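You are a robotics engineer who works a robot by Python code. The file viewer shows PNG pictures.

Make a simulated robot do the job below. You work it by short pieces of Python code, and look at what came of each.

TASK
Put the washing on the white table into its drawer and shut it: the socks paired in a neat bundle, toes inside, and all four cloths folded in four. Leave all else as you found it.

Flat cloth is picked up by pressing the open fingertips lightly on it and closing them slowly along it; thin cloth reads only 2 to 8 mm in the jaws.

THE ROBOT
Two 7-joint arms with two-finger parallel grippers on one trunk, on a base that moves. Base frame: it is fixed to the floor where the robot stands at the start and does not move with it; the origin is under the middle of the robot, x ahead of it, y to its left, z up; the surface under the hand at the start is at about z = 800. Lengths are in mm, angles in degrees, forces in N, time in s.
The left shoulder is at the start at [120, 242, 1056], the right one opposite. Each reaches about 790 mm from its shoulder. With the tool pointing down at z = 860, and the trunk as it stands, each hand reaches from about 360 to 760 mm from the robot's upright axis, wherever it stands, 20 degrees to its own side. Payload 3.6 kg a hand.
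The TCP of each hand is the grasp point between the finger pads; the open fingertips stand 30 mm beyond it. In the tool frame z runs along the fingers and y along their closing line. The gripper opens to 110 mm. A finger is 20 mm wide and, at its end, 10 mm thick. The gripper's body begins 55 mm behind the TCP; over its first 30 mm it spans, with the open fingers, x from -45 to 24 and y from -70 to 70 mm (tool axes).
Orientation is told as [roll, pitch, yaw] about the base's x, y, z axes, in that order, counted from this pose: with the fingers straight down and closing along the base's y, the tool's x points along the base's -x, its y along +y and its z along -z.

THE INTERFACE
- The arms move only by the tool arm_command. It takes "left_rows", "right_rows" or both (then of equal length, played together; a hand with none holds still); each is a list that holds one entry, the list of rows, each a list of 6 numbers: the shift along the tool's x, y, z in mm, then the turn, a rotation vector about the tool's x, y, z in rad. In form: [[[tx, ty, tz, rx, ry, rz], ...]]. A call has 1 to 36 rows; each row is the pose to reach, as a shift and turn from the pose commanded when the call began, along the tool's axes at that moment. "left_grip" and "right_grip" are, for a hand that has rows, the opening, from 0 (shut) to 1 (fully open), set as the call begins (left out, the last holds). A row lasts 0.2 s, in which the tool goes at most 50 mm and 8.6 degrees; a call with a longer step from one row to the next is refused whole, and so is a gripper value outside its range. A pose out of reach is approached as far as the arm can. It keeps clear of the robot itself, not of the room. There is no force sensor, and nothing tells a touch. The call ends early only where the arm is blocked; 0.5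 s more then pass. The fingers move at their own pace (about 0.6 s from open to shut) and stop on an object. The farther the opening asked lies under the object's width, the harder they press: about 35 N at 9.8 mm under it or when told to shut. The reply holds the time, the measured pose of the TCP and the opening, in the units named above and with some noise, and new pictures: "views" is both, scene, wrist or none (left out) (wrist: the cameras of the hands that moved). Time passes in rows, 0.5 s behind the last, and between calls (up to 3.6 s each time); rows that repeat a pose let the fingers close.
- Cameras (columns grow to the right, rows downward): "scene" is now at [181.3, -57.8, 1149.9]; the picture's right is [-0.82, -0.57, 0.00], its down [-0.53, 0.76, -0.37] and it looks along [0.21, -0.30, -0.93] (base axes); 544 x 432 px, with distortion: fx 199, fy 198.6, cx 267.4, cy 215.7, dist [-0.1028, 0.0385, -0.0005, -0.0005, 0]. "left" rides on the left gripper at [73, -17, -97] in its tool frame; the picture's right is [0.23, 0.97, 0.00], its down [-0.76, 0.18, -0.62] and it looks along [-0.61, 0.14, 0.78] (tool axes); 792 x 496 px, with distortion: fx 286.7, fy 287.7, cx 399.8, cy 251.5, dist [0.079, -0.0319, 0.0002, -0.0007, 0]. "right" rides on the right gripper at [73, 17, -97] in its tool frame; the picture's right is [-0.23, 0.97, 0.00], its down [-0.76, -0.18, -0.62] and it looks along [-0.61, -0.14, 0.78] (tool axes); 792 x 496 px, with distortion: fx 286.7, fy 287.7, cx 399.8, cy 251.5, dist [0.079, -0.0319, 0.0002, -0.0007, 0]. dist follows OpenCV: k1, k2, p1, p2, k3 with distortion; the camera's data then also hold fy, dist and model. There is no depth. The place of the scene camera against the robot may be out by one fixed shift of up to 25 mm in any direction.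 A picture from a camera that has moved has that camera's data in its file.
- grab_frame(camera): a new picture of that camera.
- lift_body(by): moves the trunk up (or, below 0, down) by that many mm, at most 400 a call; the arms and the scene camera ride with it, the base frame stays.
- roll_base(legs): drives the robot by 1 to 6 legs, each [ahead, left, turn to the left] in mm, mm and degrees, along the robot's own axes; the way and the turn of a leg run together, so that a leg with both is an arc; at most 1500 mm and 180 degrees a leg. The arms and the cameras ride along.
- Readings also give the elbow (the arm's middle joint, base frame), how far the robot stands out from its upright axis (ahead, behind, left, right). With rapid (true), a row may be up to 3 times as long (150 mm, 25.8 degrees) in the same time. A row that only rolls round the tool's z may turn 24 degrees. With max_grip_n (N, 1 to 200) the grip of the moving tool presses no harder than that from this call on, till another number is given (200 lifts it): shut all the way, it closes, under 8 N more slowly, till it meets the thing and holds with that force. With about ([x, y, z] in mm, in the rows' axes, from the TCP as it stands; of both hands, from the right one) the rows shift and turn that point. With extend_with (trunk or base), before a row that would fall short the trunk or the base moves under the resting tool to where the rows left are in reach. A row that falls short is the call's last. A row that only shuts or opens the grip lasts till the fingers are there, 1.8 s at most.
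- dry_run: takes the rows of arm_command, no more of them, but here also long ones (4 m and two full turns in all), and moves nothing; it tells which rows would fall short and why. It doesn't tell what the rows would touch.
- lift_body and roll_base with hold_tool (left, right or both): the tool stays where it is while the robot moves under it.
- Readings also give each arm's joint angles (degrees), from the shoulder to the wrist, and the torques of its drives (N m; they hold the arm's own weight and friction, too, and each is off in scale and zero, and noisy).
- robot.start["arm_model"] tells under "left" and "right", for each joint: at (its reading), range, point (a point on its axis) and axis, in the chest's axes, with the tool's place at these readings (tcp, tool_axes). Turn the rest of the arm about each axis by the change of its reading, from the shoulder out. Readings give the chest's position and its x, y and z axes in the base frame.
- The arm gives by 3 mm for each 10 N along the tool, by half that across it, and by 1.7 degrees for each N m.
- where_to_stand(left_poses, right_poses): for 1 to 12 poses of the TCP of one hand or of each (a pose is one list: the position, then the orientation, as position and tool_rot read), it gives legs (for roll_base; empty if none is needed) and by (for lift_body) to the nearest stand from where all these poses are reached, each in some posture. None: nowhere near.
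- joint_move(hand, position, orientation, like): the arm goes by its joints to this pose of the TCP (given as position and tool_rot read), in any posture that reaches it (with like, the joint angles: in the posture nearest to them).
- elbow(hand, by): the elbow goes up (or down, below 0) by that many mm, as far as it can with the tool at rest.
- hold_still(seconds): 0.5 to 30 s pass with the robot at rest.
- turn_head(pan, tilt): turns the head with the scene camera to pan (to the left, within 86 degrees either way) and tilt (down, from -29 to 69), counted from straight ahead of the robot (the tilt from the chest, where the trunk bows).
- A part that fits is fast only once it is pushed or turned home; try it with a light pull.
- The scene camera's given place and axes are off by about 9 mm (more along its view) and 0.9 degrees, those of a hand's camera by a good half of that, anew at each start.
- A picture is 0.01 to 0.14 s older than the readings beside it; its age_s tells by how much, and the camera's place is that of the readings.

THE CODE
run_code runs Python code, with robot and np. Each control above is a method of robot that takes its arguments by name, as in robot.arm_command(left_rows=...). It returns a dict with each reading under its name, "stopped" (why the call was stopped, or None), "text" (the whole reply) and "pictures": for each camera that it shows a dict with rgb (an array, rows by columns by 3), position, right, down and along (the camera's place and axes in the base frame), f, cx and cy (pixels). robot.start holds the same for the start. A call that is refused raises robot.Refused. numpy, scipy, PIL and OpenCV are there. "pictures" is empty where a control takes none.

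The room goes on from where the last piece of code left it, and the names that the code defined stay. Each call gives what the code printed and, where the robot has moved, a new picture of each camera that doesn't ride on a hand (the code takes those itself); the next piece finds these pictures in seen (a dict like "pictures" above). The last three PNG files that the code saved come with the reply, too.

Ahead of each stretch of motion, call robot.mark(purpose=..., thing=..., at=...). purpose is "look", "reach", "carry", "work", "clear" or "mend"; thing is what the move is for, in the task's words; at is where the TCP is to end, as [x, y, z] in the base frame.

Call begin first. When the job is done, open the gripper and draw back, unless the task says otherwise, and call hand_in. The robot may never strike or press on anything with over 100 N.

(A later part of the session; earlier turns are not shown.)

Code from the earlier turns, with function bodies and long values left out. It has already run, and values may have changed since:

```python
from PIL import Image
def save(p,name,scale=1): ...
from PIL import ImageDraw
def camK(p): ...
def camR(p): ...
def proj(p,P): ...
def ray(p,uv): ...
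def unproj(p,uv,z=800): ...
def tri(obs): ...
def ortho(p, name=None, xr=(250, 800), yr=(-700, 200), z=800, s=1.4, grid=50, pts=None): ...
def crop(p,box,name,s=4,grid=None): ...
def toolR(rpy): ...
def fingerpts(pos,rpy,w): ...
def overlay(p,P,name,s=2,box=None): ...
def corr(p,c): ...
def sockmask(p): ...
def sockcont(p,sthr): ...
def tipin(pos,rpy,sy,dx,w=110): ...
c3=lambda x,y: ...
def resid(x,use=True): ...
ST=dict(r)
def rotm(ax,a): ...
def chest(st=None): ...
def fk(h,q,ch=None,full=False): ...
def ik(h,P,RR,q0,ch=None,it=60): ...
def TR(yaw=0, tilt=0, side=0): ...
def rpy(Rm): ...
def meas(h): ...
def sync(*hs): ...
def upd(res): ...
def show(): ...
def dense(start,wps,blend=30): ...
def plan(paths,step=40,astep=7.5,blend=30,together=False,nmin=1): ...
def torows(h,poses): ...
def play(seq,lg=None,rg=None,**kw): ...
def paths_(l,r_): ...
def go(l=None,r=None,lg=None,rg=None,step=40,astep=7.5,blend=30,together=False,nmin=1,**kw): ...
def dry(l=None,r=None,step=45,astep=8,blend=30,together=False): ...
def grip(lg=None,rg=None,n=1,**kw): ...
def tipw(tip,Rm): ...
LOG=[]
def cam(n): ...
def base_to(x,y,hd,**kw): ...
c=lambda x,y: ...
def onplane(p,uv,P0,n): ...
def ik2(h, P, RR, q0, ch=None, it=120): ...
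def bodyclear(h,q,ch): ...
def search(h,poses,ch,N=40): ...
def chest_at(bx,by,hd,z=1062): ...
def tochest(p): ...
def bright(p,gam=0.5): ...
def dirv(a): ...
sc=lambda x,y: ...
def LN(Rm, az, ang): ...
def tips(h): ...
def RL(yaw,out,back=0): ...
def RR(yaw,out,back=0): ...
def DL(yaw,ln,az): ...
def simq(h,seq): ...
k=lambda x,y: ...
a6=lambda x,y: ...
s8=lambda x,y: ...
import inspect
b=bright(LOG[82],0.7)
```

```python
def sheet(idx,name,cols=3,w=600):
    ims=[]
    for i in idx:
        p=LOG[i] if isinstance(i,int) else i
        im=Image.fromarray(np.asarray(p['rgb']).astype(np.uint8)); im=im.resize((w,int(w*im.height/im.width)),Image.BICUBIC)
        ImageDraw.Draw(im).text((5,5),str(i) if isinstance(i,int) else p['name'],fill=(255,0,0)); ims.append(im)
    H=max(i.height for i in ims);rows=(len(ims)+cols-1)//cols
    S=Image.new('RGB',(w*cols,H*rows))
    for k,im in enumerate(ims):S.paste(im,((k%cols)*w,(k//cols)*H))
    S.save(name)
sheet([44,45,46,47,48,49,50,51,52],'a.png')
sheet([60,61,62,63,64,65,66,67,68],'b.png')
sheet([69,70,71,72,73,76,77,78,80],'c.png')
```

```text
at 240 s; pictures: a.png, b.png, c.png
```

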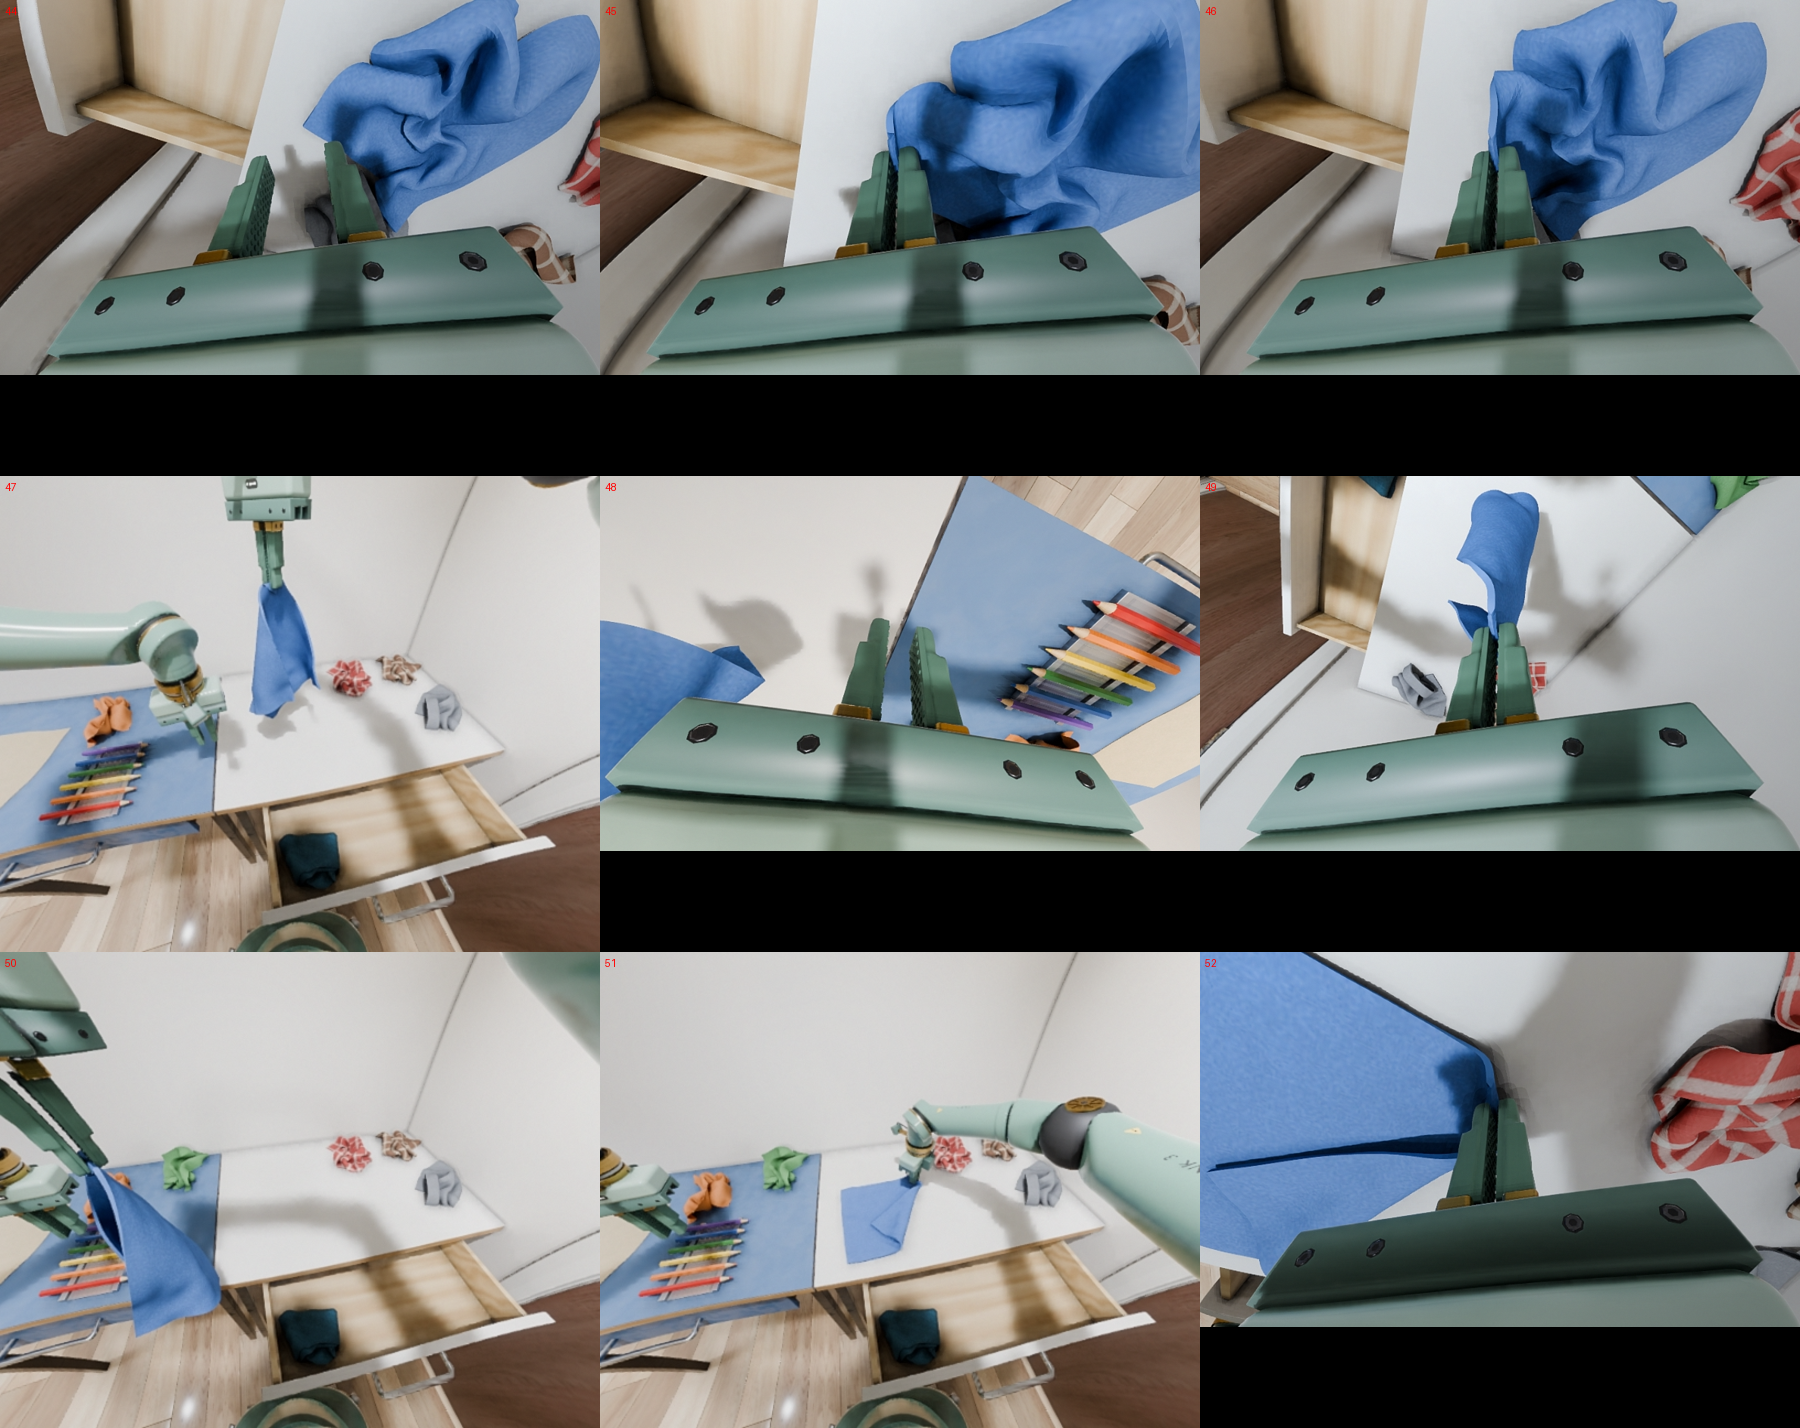

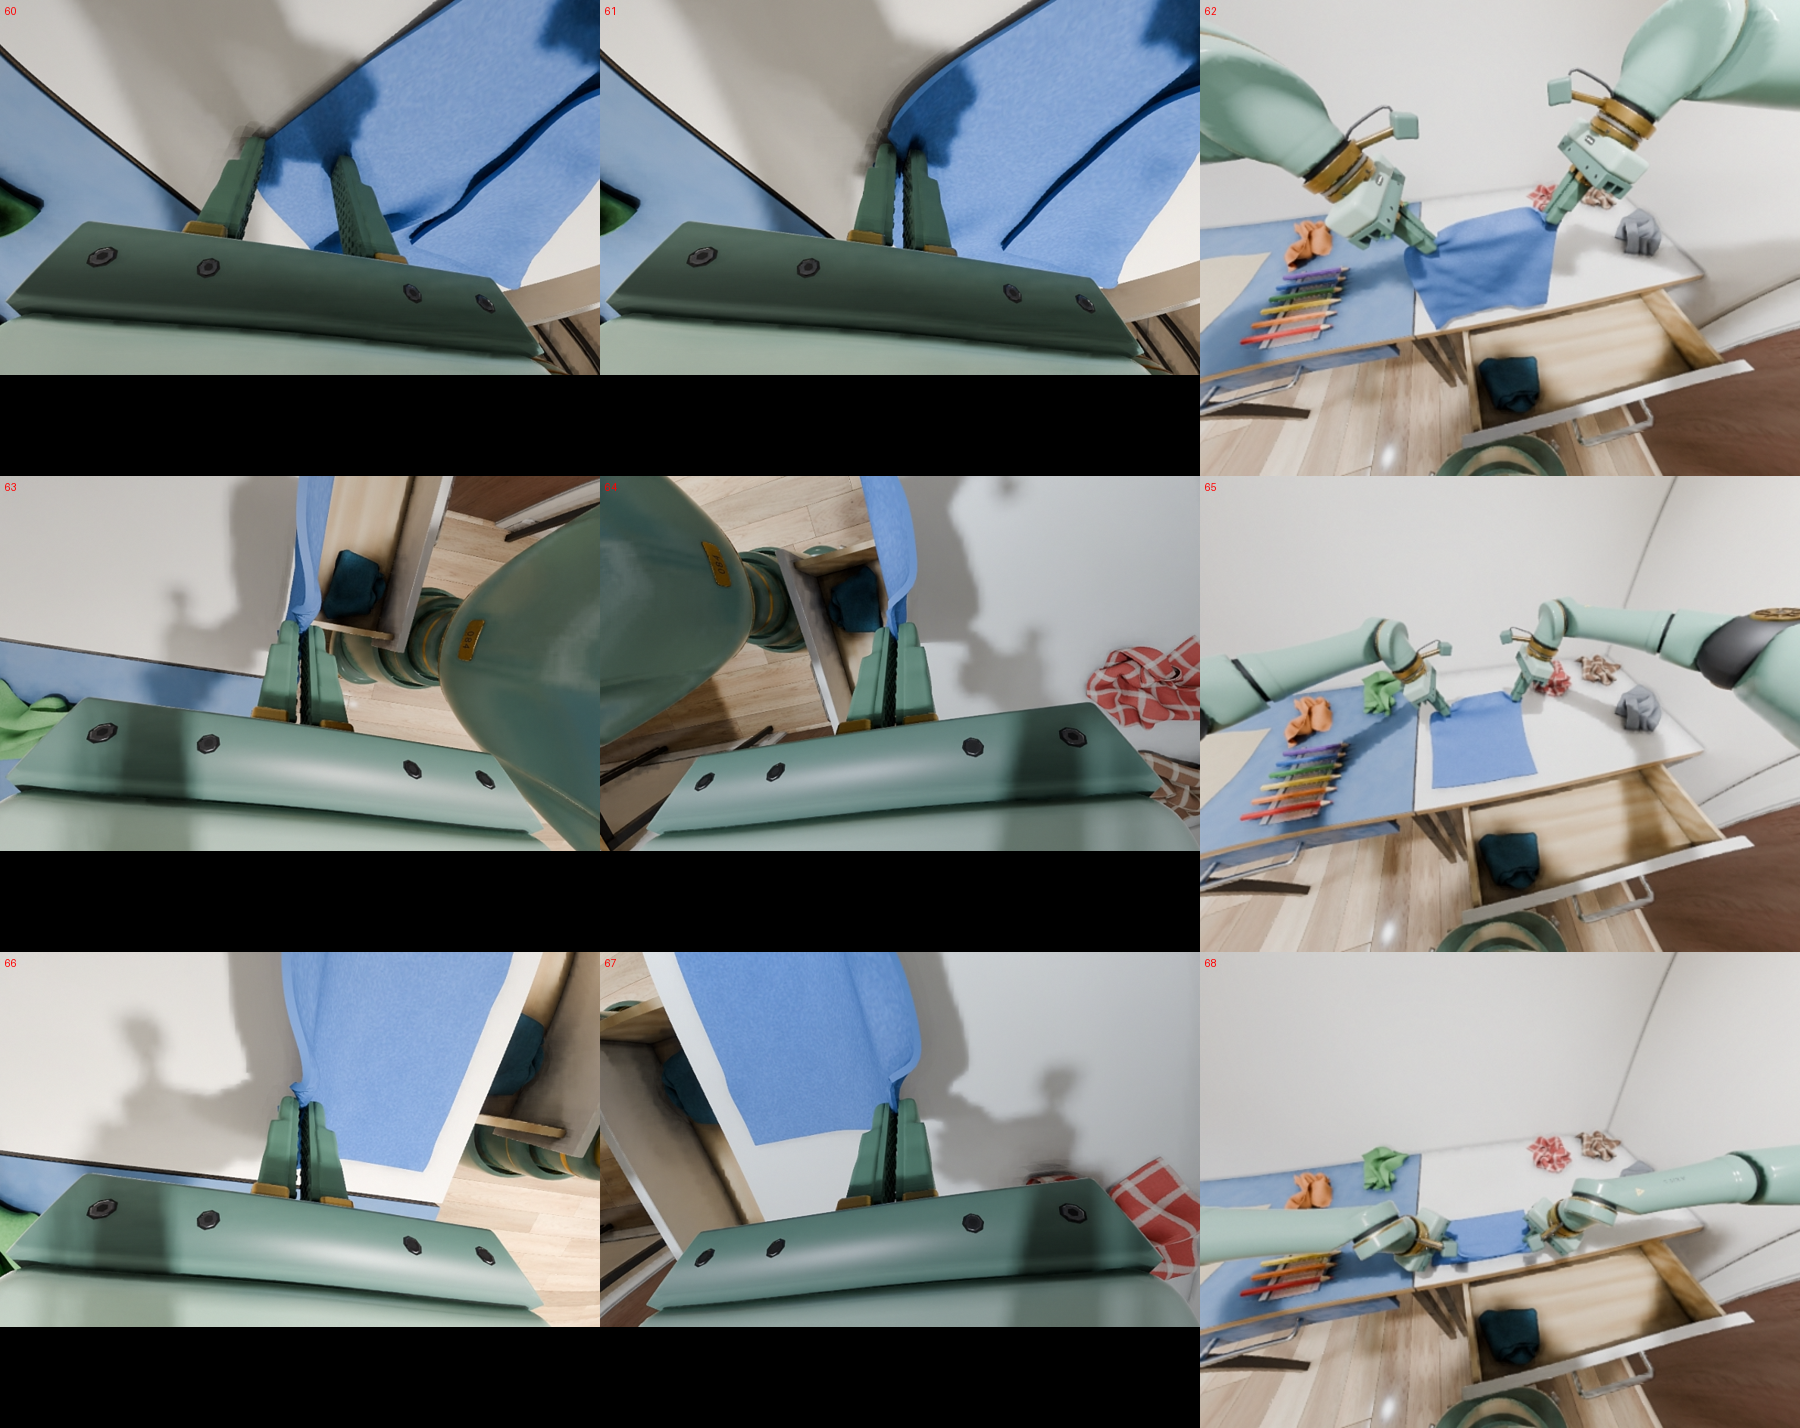

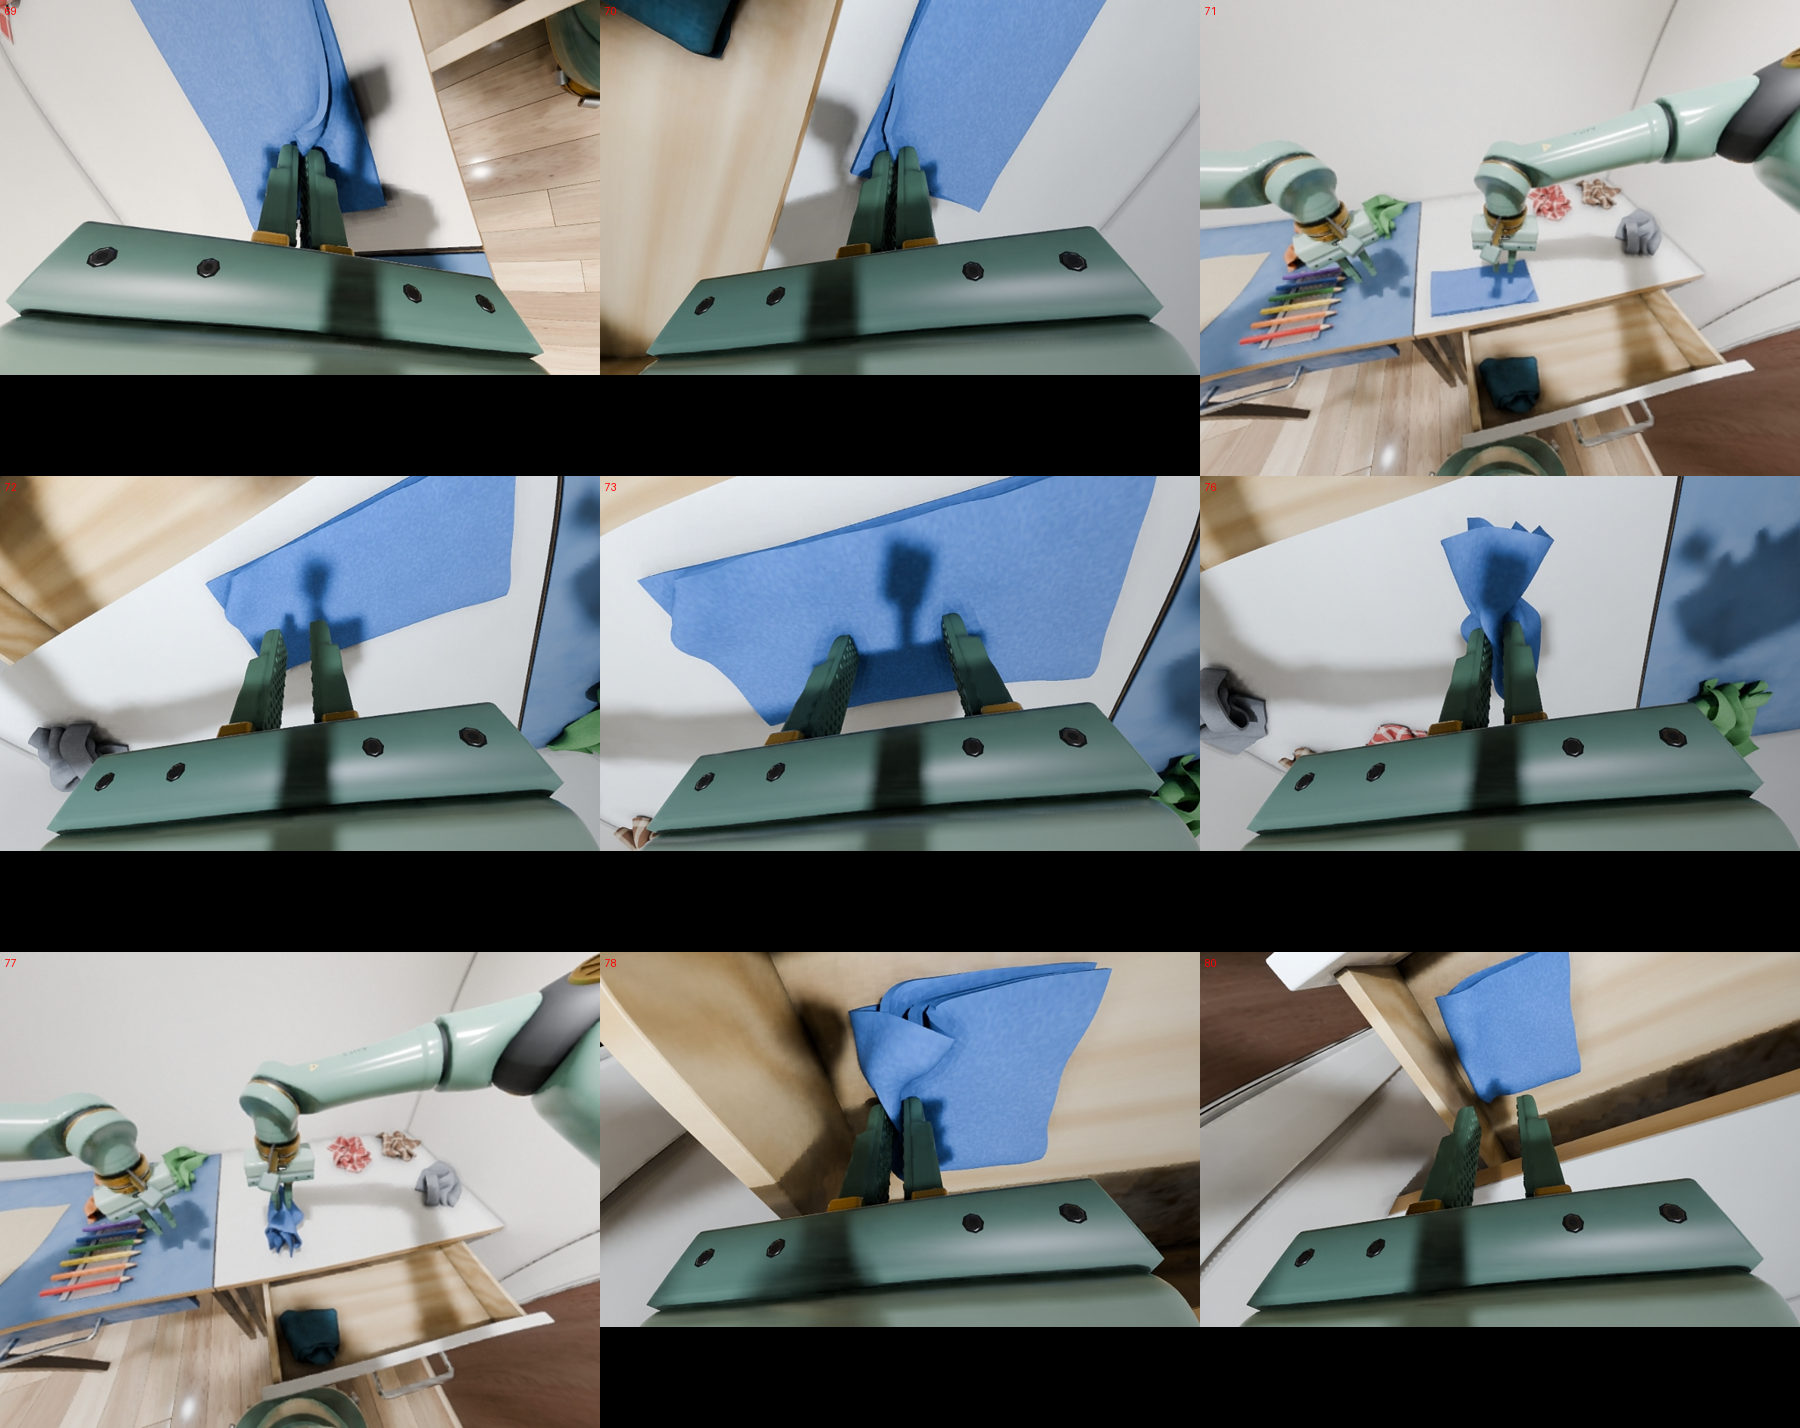

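```python
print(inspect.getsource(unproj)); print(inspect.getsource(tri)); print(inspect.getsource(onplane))
A=LOG[86];S=LOG[81]
for uv in [(356,221),(390,229),(415,235),(438,239)]:
    for z in (803,815,825,835,845):
        P=unproj(A,uv,z) if False else onplane(A,uv,z)
        P=np.ravel(P)
        print(uv,z,np.round(P,0),np.round(proj(S,P[None])[0],1),np.round(proj(LOG[82],P[None])[0],1))
```

```text
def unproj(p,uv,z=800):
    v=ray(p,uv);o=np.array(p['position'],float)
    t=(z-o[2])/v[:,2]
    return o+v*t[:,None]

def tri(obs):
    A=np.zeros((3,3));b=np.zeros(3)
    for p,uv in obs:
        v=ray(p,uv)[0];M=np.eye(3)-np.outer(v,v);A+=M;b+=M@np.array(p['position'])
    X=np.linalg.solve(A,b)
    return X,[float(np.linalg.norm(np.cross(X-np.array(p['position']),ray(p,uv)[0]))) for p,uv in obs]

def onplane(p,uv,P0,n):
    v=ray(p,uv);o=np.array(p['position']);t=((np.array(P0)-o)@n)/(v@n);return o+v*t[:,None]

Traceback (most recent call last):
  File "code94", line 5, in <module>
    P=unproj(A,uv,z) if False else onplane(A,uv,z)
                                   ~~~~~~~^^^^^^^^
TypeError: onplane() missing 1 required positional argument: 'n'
at 240 s; pictures: none, as the robot has not moved
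```

```python
for uv in [(356,221),(390,229),(415,235),(438,239),(423,283),(445,285)]:
    for z in (803,815,825,835,845):
        P=unproj(A,uv,z)[0]
        print(uv,z,np.round(P,0),np.round(proj(S,P[None])[0],1),np.round(proj(LOG[82],P[None])[0],1))
print(proj(S,np.array([[497,-433,801.]])))
```

```text
(356, 221) 803 [ 448. -455.  803.] [388.8 223.5] [424.1 194.1]
(356, 221) 815 [ 452. -448.  815.] [387.8 220.3] [433.8 198. ]
(356, 221) 825 [ 456. -443.  825.] [386.9 217.6] [442.5 201.5]
(356, 221) 835 [ 459. -437.  835.] [386.  214.9] [452.  205.3]
(356, 221) 845 [ 462. -431.  845.] [385.1 212.1] [462.1 209.3]
(390, 229) 803 [ 470. -468.  803.] [388.3 218.1] [430.8 217.3]
(390, 229) 815 [ 473. -460.  815.] [387.4 215.3] [439.8 220.4]
(390, 229) 825 [ 475. -454.  825.] [386.5 212.9] [447.9 223.2]
(390, 229) 835 [ 477. -448.  835.] [385.7 210.5] [456.7 226.2]
(390, 229) 845 [ 479. -441.  845.] [384.8 208. ] [466.3 229.5]
(415, 235) 803 [ 487. -478.  803.] [388.  214.2] [435.3 233.4]
(415, 235) 815 [ 489. -470.  815.] [387.1 211.7] [443.8 236. ]
(415, 235) 825 [ 490. -463.  825.] [386.3 209.5] [451.6 238.3]
(415, 235) 835 [ 491. -456.  835.] [385.5 207.3] [459.9 240.8]
(415, 235) 845 [ 492. -449.  845.] [384.6 205. ] [469.1 243.6]
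(438, 239) 803 [ 504. -486.  803.] [387.4 210.7] [440.4 246.8]
(438, 239) 815 [ 504. -478.  815.] [386.5 208.4] [448.5 249. ]
(438, 239) 825 [ 504. -470.  825.] [385.7 206.4] [455.9 250.9]
(438, 239) 835 [ 505. -463.  835.] [384.9 204.4] [463.9 253.1]
(438, 239) 845 [ 505. -455.  845.] [384.1 202.3] [472.7 255.5]
(423, 283) 803 [ 483. -530.  803.] [401.7 213.3] [397.9 260.1]
(423, 283) 815 [ 484. -518.  815.] [400.1 210.8] [406.7 261.9]
(423, 283) 825 [ 486. -508.  825.] [398.6 208.7] [414.7 263.5]
(423, 283) 835 [ 487. -498.  835.] [397.2 206.6] [423.3 265.3]
(423, 283) 845 [ 489. -489.  845.] [395.7 204.4] [432.8 267.3]
(445, 285) 803 [ 501. -537.  803.] [400.3 209.5] [405.7 272.1]
(445, 285) 815 [ 501. -525.  815.] [398.7 207.2] [414.  273.5]
(445, 285) 825 [ 502. -514.  825.] [397.4 205.4] [421.6 274.9]
(445, 285) 835 [ 502. -504.  835.] [396.  203.4] [429.8 276.4]
(445, 285) 845 [ 503. -494.  845.] [394.6 201.4] [438.8 278. ]
[[374.7 214.3]]
at 240 s; pictures: none, as the robot has not moved
```

```python
sync()
T=np.array([497,-433,0.]);d=dirv(-68)
Rg=TR(-158)
c=T+d*31
w1=tipw(c-d*27+[0,0,838],Rg)
t=dry(r=[w1,tipw(c-d*26+[0,0,812],Rg),tipw(c+[0,0,809],Rg),tipw(c+[0,0,799],Rg)])
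```

```text
11 rows: every row is in reach
at 240 s; pictures: scene
```

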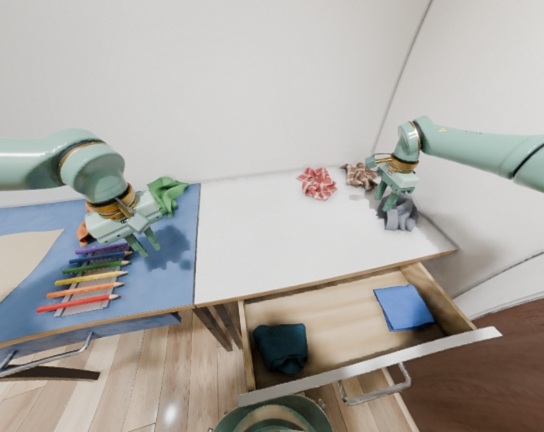

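```python
robot.mark(purpose='reach',thing='grey cloth',at=[float(c[0]),float(c[1]),829])
go(r=[tipw(c-d*27+[0,0,842],Rg)],rg=44,astep=12,max_grip_n=100) if False else None
go(r=[tipw(c-d*27+[0,0,842],Rg)],rg=44,max_grip_n=100)
show()
pr=cam('right');b=bright(pr,0.6)
save(b,'r.png',1.5);ortho(b,'o.png',xr=(400,620),yr=(-600,-380),z=802,s=4,grid=20)
```

```text
l [385.6 217.1 944. ] [-0.3 -0.1 29.6] w 18.2 d [-0.1  0.1  0. ] q [ 116.   42. -113.  109. -109.   88. -113.] el [ 235.  456. 1209.]
r [ 499.2 -436.7  871.1] [  -0.2    0.3 -157.8] w 44.2 d [ 0.7  0.  -0.9] q [  89.   50.  -88.   56. -121.   96.  -45.] el [ 211. -442. 1111.]
t 242.2 base [-90.9, 22.5, 0.2] chest [-25.9, 21.4, 1154.7] out [685.0, 324.0, 502.0, 535.0]
at 242 s; pictures: scene, r.png, o.png
```

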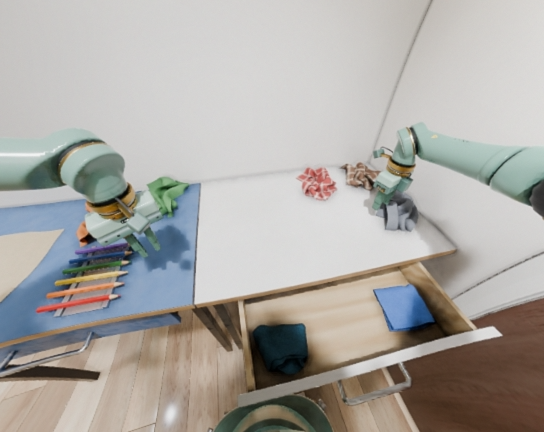

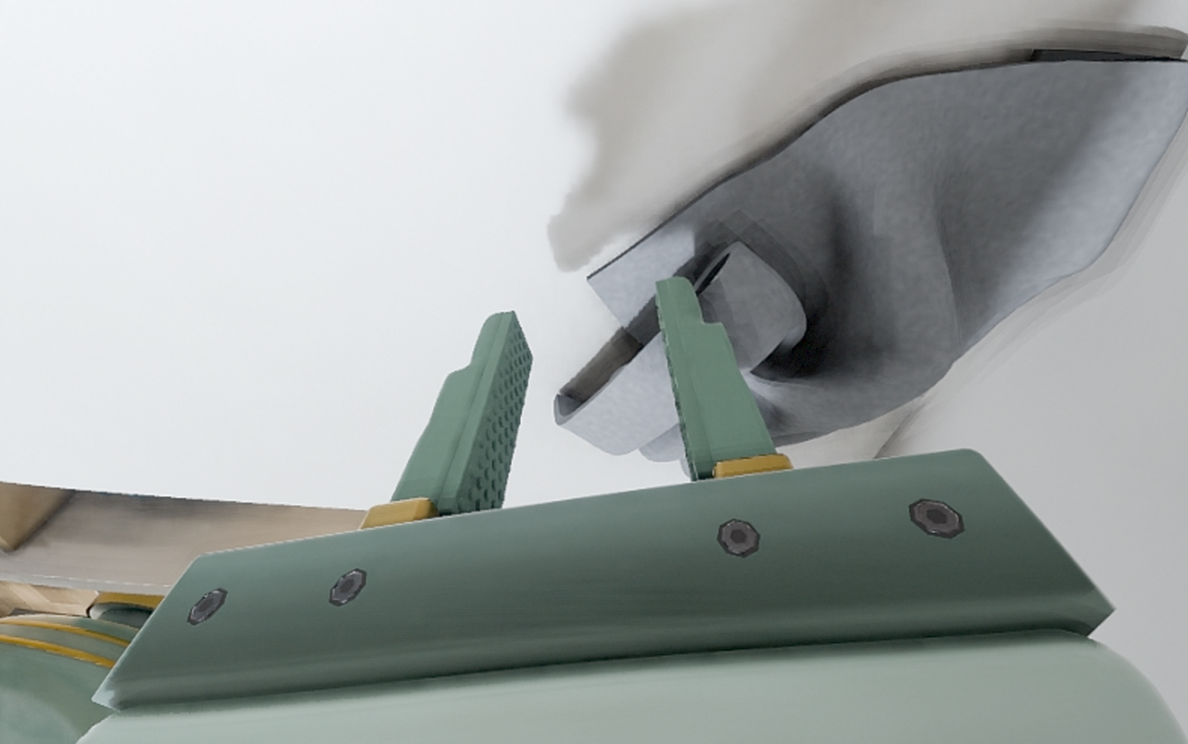

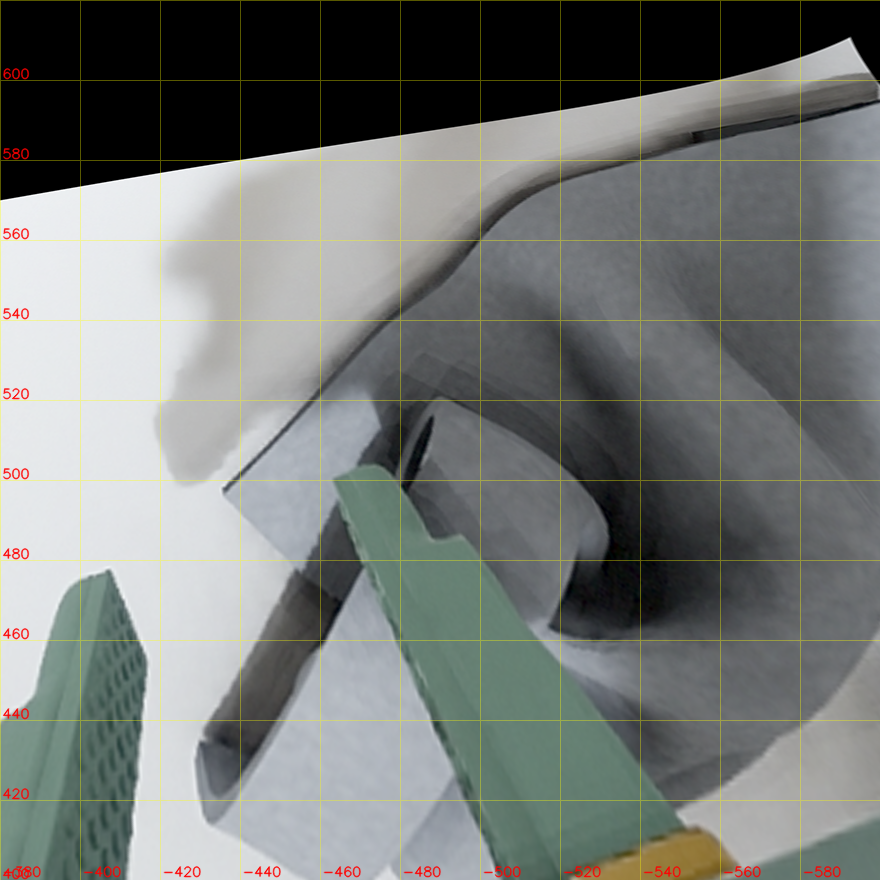

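```python
T=np.array([497.5,-434.5,0.]);c=T+d*32
go(r=[tipw(c-d*27+[0,0,809],Rg),tipw(c+[0,0,807],Rg),tipw(c+[0,0,798.5],Rg)],step=14,blend=5)
show()
pr=cam('right');b=bright(pr,0.6)
save(b,'r.png',1.5);ortho(b,'o.png',xr=(440,600),yr=(-560,-400),z=802,s=5,grid=20)
```

```text
l [384.2 216.5 943.8] [-0.4 -0.3 29.7] w 18.2 d [-1.5 -0.5 -0.2] q [ 116.   42. -113.  109. -109.   88. -113.] el [ 235.  456. 1209.]
r [ 511.  -463.8  833.6] [  -0.2    0.4 -157.8] w 44.0 d [1.5 0.4 5.1] q [  85.   44.  -87.   39. -118.   91.  -54.] el [ 234. -414. 1086.]
t 243.8 base [-91.0, 22.5, 0.2] chest [-27.8, 23.4, 1155.5] out [696.0, 324.0, 503.0, 550.0]
at 244 s; pictures: scene, r.png, o.png
```

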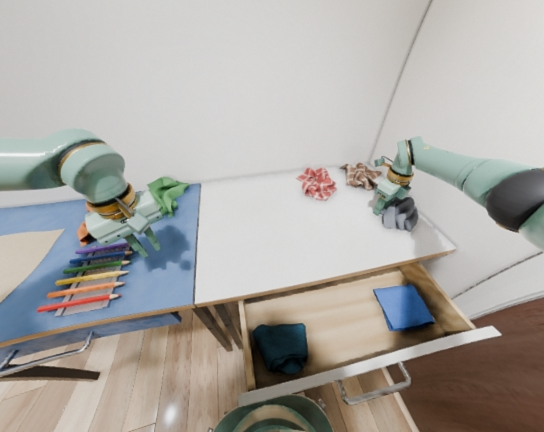

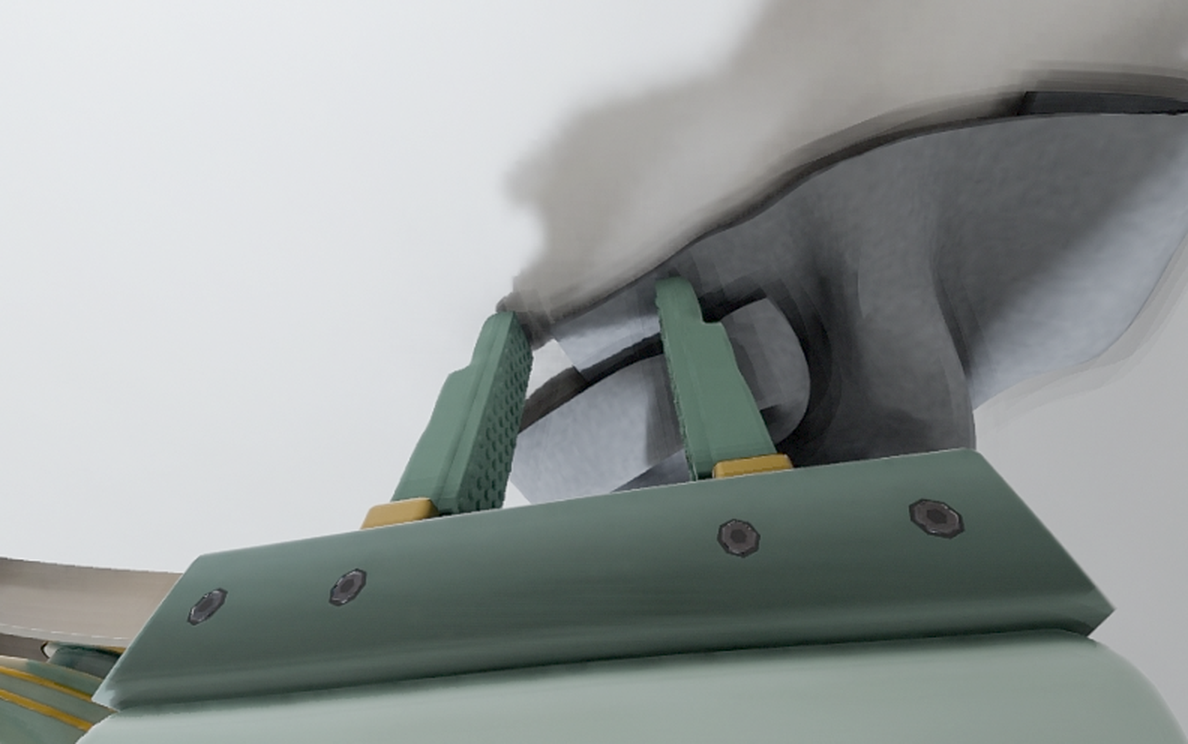

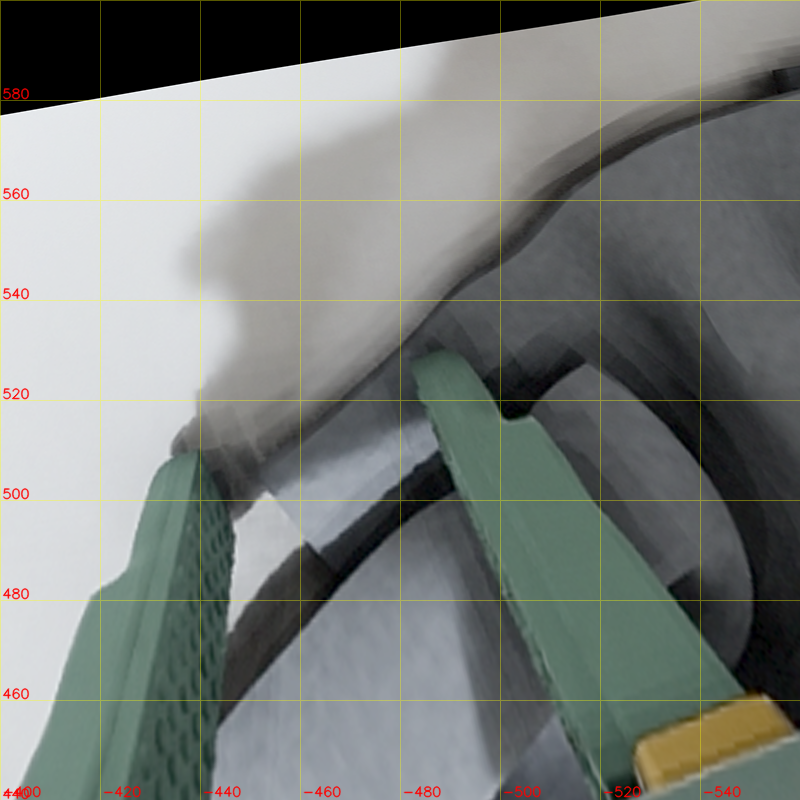

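```python
def sheetc(idx,name,box=(300,130,520,330),cols=4,s=2):
    ims=[]
    for i in idx:
        p=LOG[i] if isinstance(i,int) else i
        im=Image.fromarray(np.asarray(bright(p,0.7)['rgb']).astype(np.uint8)).crop(box); im=im.resize((im.width*s,im.height*s),Image.BICUBIC)
        ImageDraw.Draw(im).text((5,5),str(i) if isinstance(i,int) else p['name'],fill=(255,0,0)); ims.append(im)
    w,H=ims[0].size;rows=(len(ims)+cols-1)//cols
    S=Image.new('RGB',(w*cols,H*rows))
    for k,im in enumerate(ims):S.paste(im,((k%cols)*w,(k//cols)*H))
    S.save(name)
sheetc([53,54,55,56,57,58,59,60,61,44,45,len(LOG)-1],'a.png')
crop(b,(320,150,500,290),'c.png',6,10)
print(ST['right_joint torques'])
```

```text
[12.48, 1.83, 2.32, 0.15, -0.09, -0.4, -0.03]
at 244 s; pictures: a.png, c.png
```

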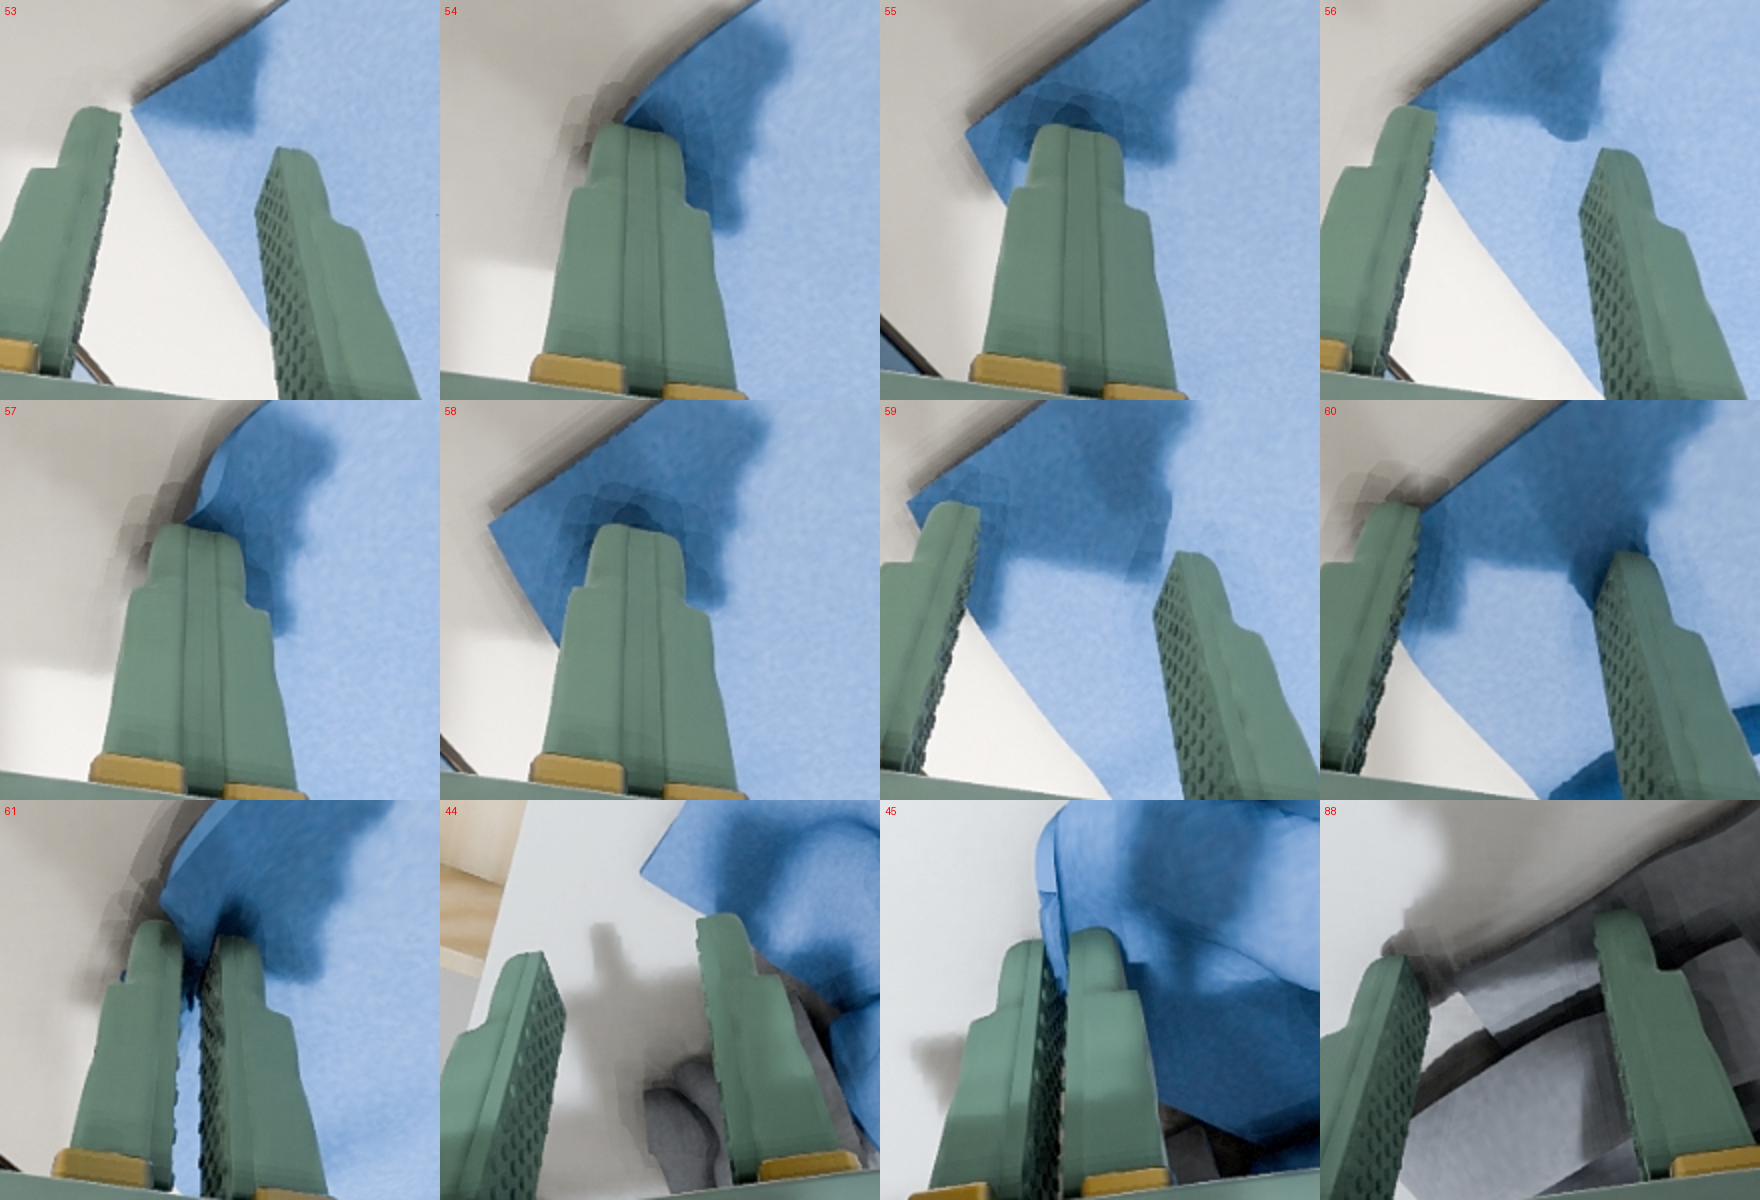

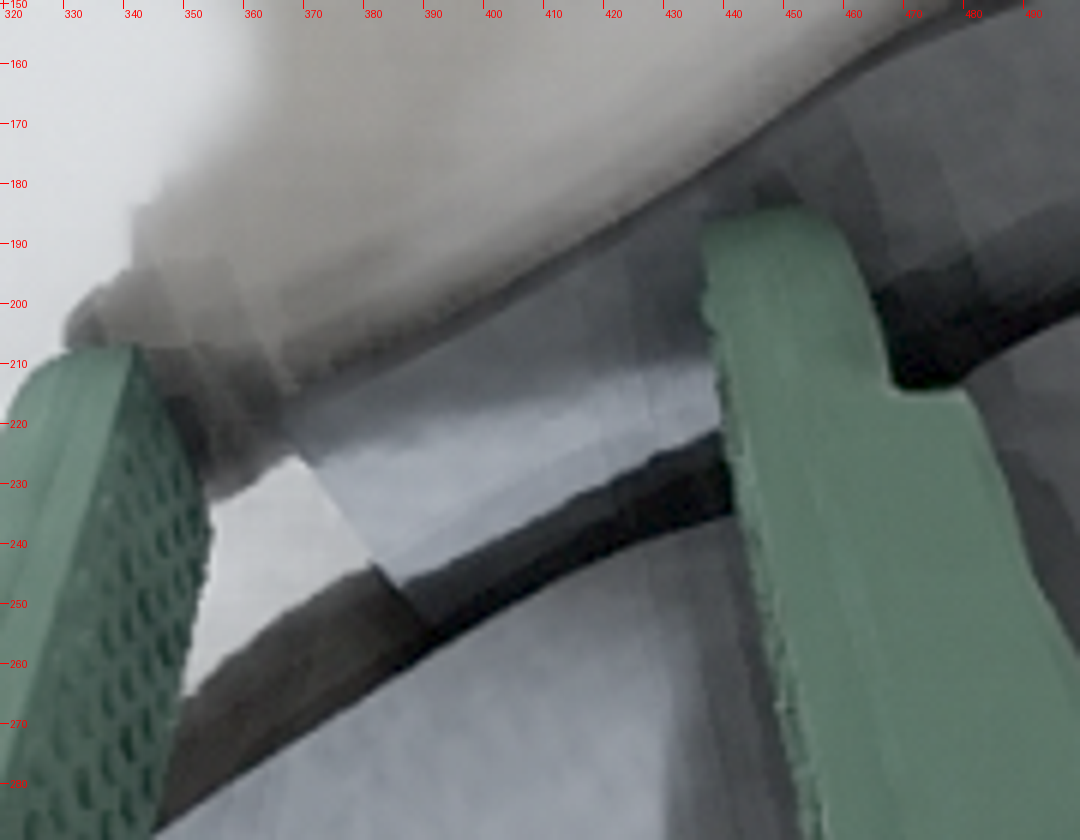

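```python
Rg2=LN(Rg,112,4.2)
robot.mark(purpose='reach',thing='grey cloth',at=[float(c[0]),float(c[1]),829])
go(r=[tipw(c+[1,0,798.0],Rg2)])
show()
grip(rg=0,max_grip_n=7.5);show()
pr=cam('right');sheetc([len(LOG)-1],'a.png',cols=1,s=4)
```

```text
l [384.7 216.1 943.5] [-0.4 -0.2 29.7] w 18.2 d [-1.  -0.9 -0.5] q [ 116.   42. -113.  109. -109.   88. -113.] el [ 235.  456. 1209.]
r [ 510.5 -462.1  832.5] [   4.2    0.5 -157.9] w 44.1 d [0.8 0.  4.6] q [  85.   46.  -88.   47. -122.   89.  -46.] el [ 224. -423. 1092.]
t 244.4 base [-90.9, 22.4, 0.2] chest [-27.3, 22.9, 1155.0] out [693.0, 324.0, 503.0, 544.0]
l [384.  217.3 945.1] [-0.4 -0.2 29.7] w 18.2 d [-1.7  0.3  1.1] q [ 116.   42. -113.  109. -109.   88. -113.] el [ 235.  456. 1209.]
r [ 511.1 -462.9  832.1] [   4.3    0.6 -157.9] w 5.2 d [ 1.4 -0.8  4.2] q [  85.   47.  -88.   47. -121.   88.  -46.] el [ 224. -423. 1092.]
t 248.1 base [-90.9, 22.5, 0.2] chest [-27.1, 22.8, 1155.0] out [693.0, 324.0, 503.0, 545.0]
at 248 s; pictures: scene, a.png
```

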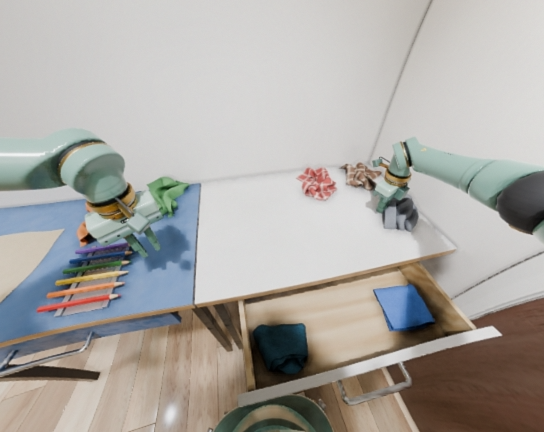

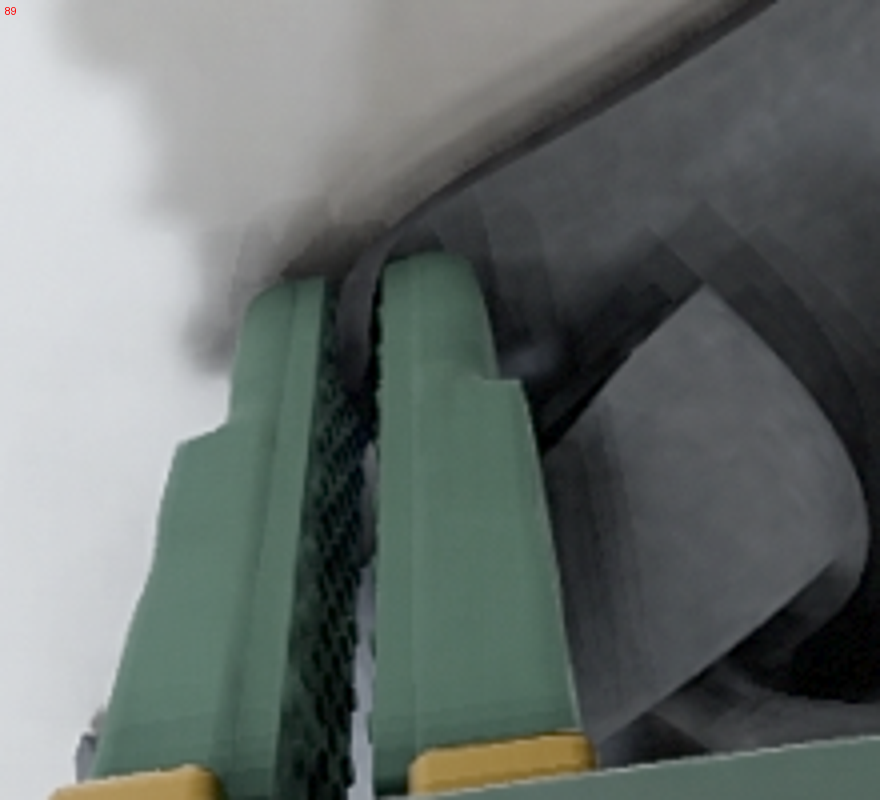

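```python
robot.mark(purpose='carry',thing='grey cloth',at=[505,-420,900])
grip(rg=0,max_grip_n=25)
go(r=[tipw([510,-450,815],Rg2),tipw([505,-420,870],TR(-150))],step=25)
show()
pr=cam('right');save(bright(pr,0.7),'r.png',1.5)
```

```text
l [385.1 216.9 944.3] [-0.3  0.  29.7] w 18.2 d [-0.6 -0.1  0.3] q [ 116.   42. -113.  109. -109.   88. -113.] el [ 235.  456. 1209.]
r [ 505.  -421.   898.5] [   0.2    0.  -150.2] w 4.3 d [ 0.  -1.  -1.5] q [  93.   50.  -90.   59. -122.  100.  -51.] el [ 219. -436. 1126.]
t 250.0 base [-90.9, 22.5, 0.2] chest [-27.5, 22.2, 1155.7] out [690.0, 324.0, 502.0, 529.0]
at 250 s; pictures: scene, r.png
```

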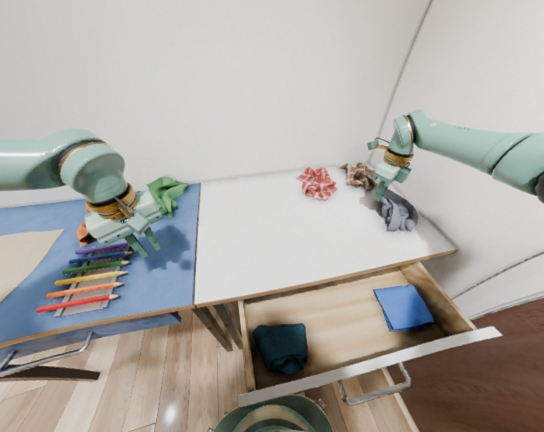

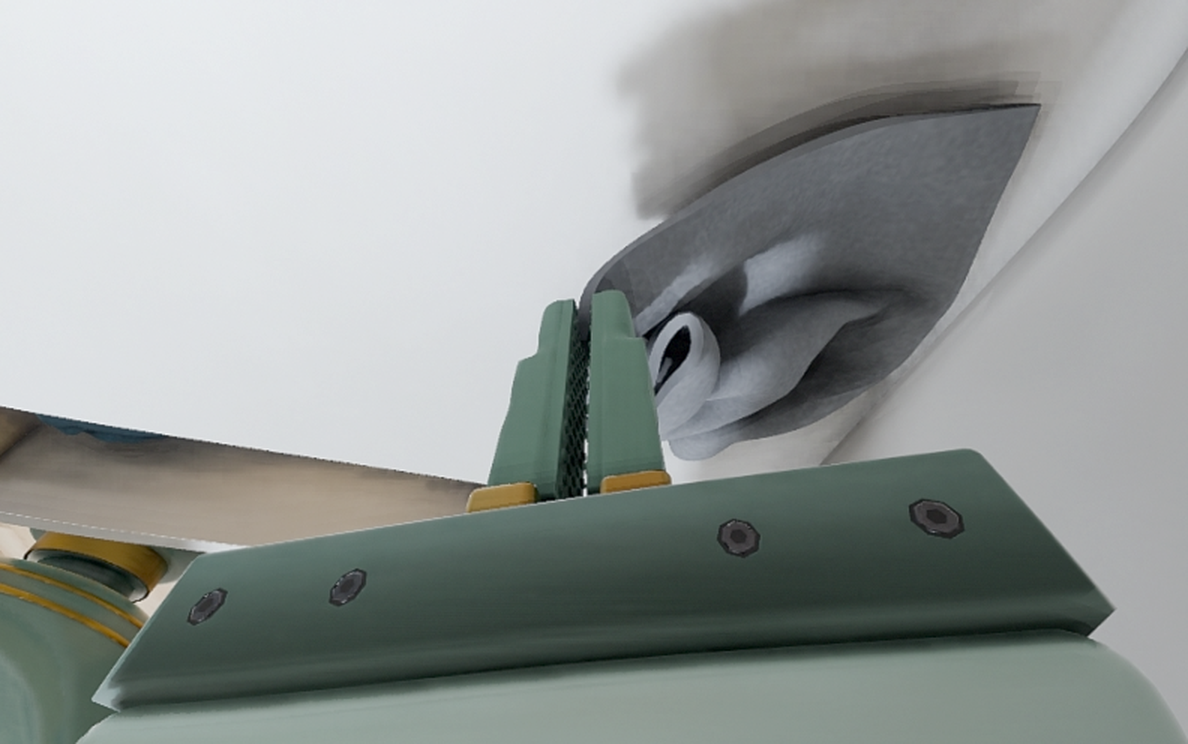

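```python
robot.mark(purpose='carry',thing='grey cloth',at=[278,159,1180])
go(r=[tipw([485,-400,1050],TR(-143)),tipw([450,-330,1165],TR(-138))],step=42)
show()
ps=cam('scene');pr=cam('right');save(ps,'s.png',2);save(bright(pr,0.7),'r.png',1.2)
```

```text
l [385.1 216.7 944.2] [-0.3  0.  29.7] w 18.2 d [-0.6 -0.3  0.2] q [ 116.   42. -113.  109. -109.   88. -113.] el [ 235.  456. 1209.]
r [ 449.4 -332.4 1195.7] [   0.     0.2 -138.2] w 4.3 d [-0.6 -2.4  0.7] q [ 135.   46. -103.   71. -126.  141.  -71.] el [ 194. -422. 1280.]
t 252.4 base [-90.9, 22.5, 0.2] chest [-27.6, 22.1, 1155.7] out [629.0, 324.0, 502.0, 515.0]
at 253 s; pictures: scene, s.png, r.png
```

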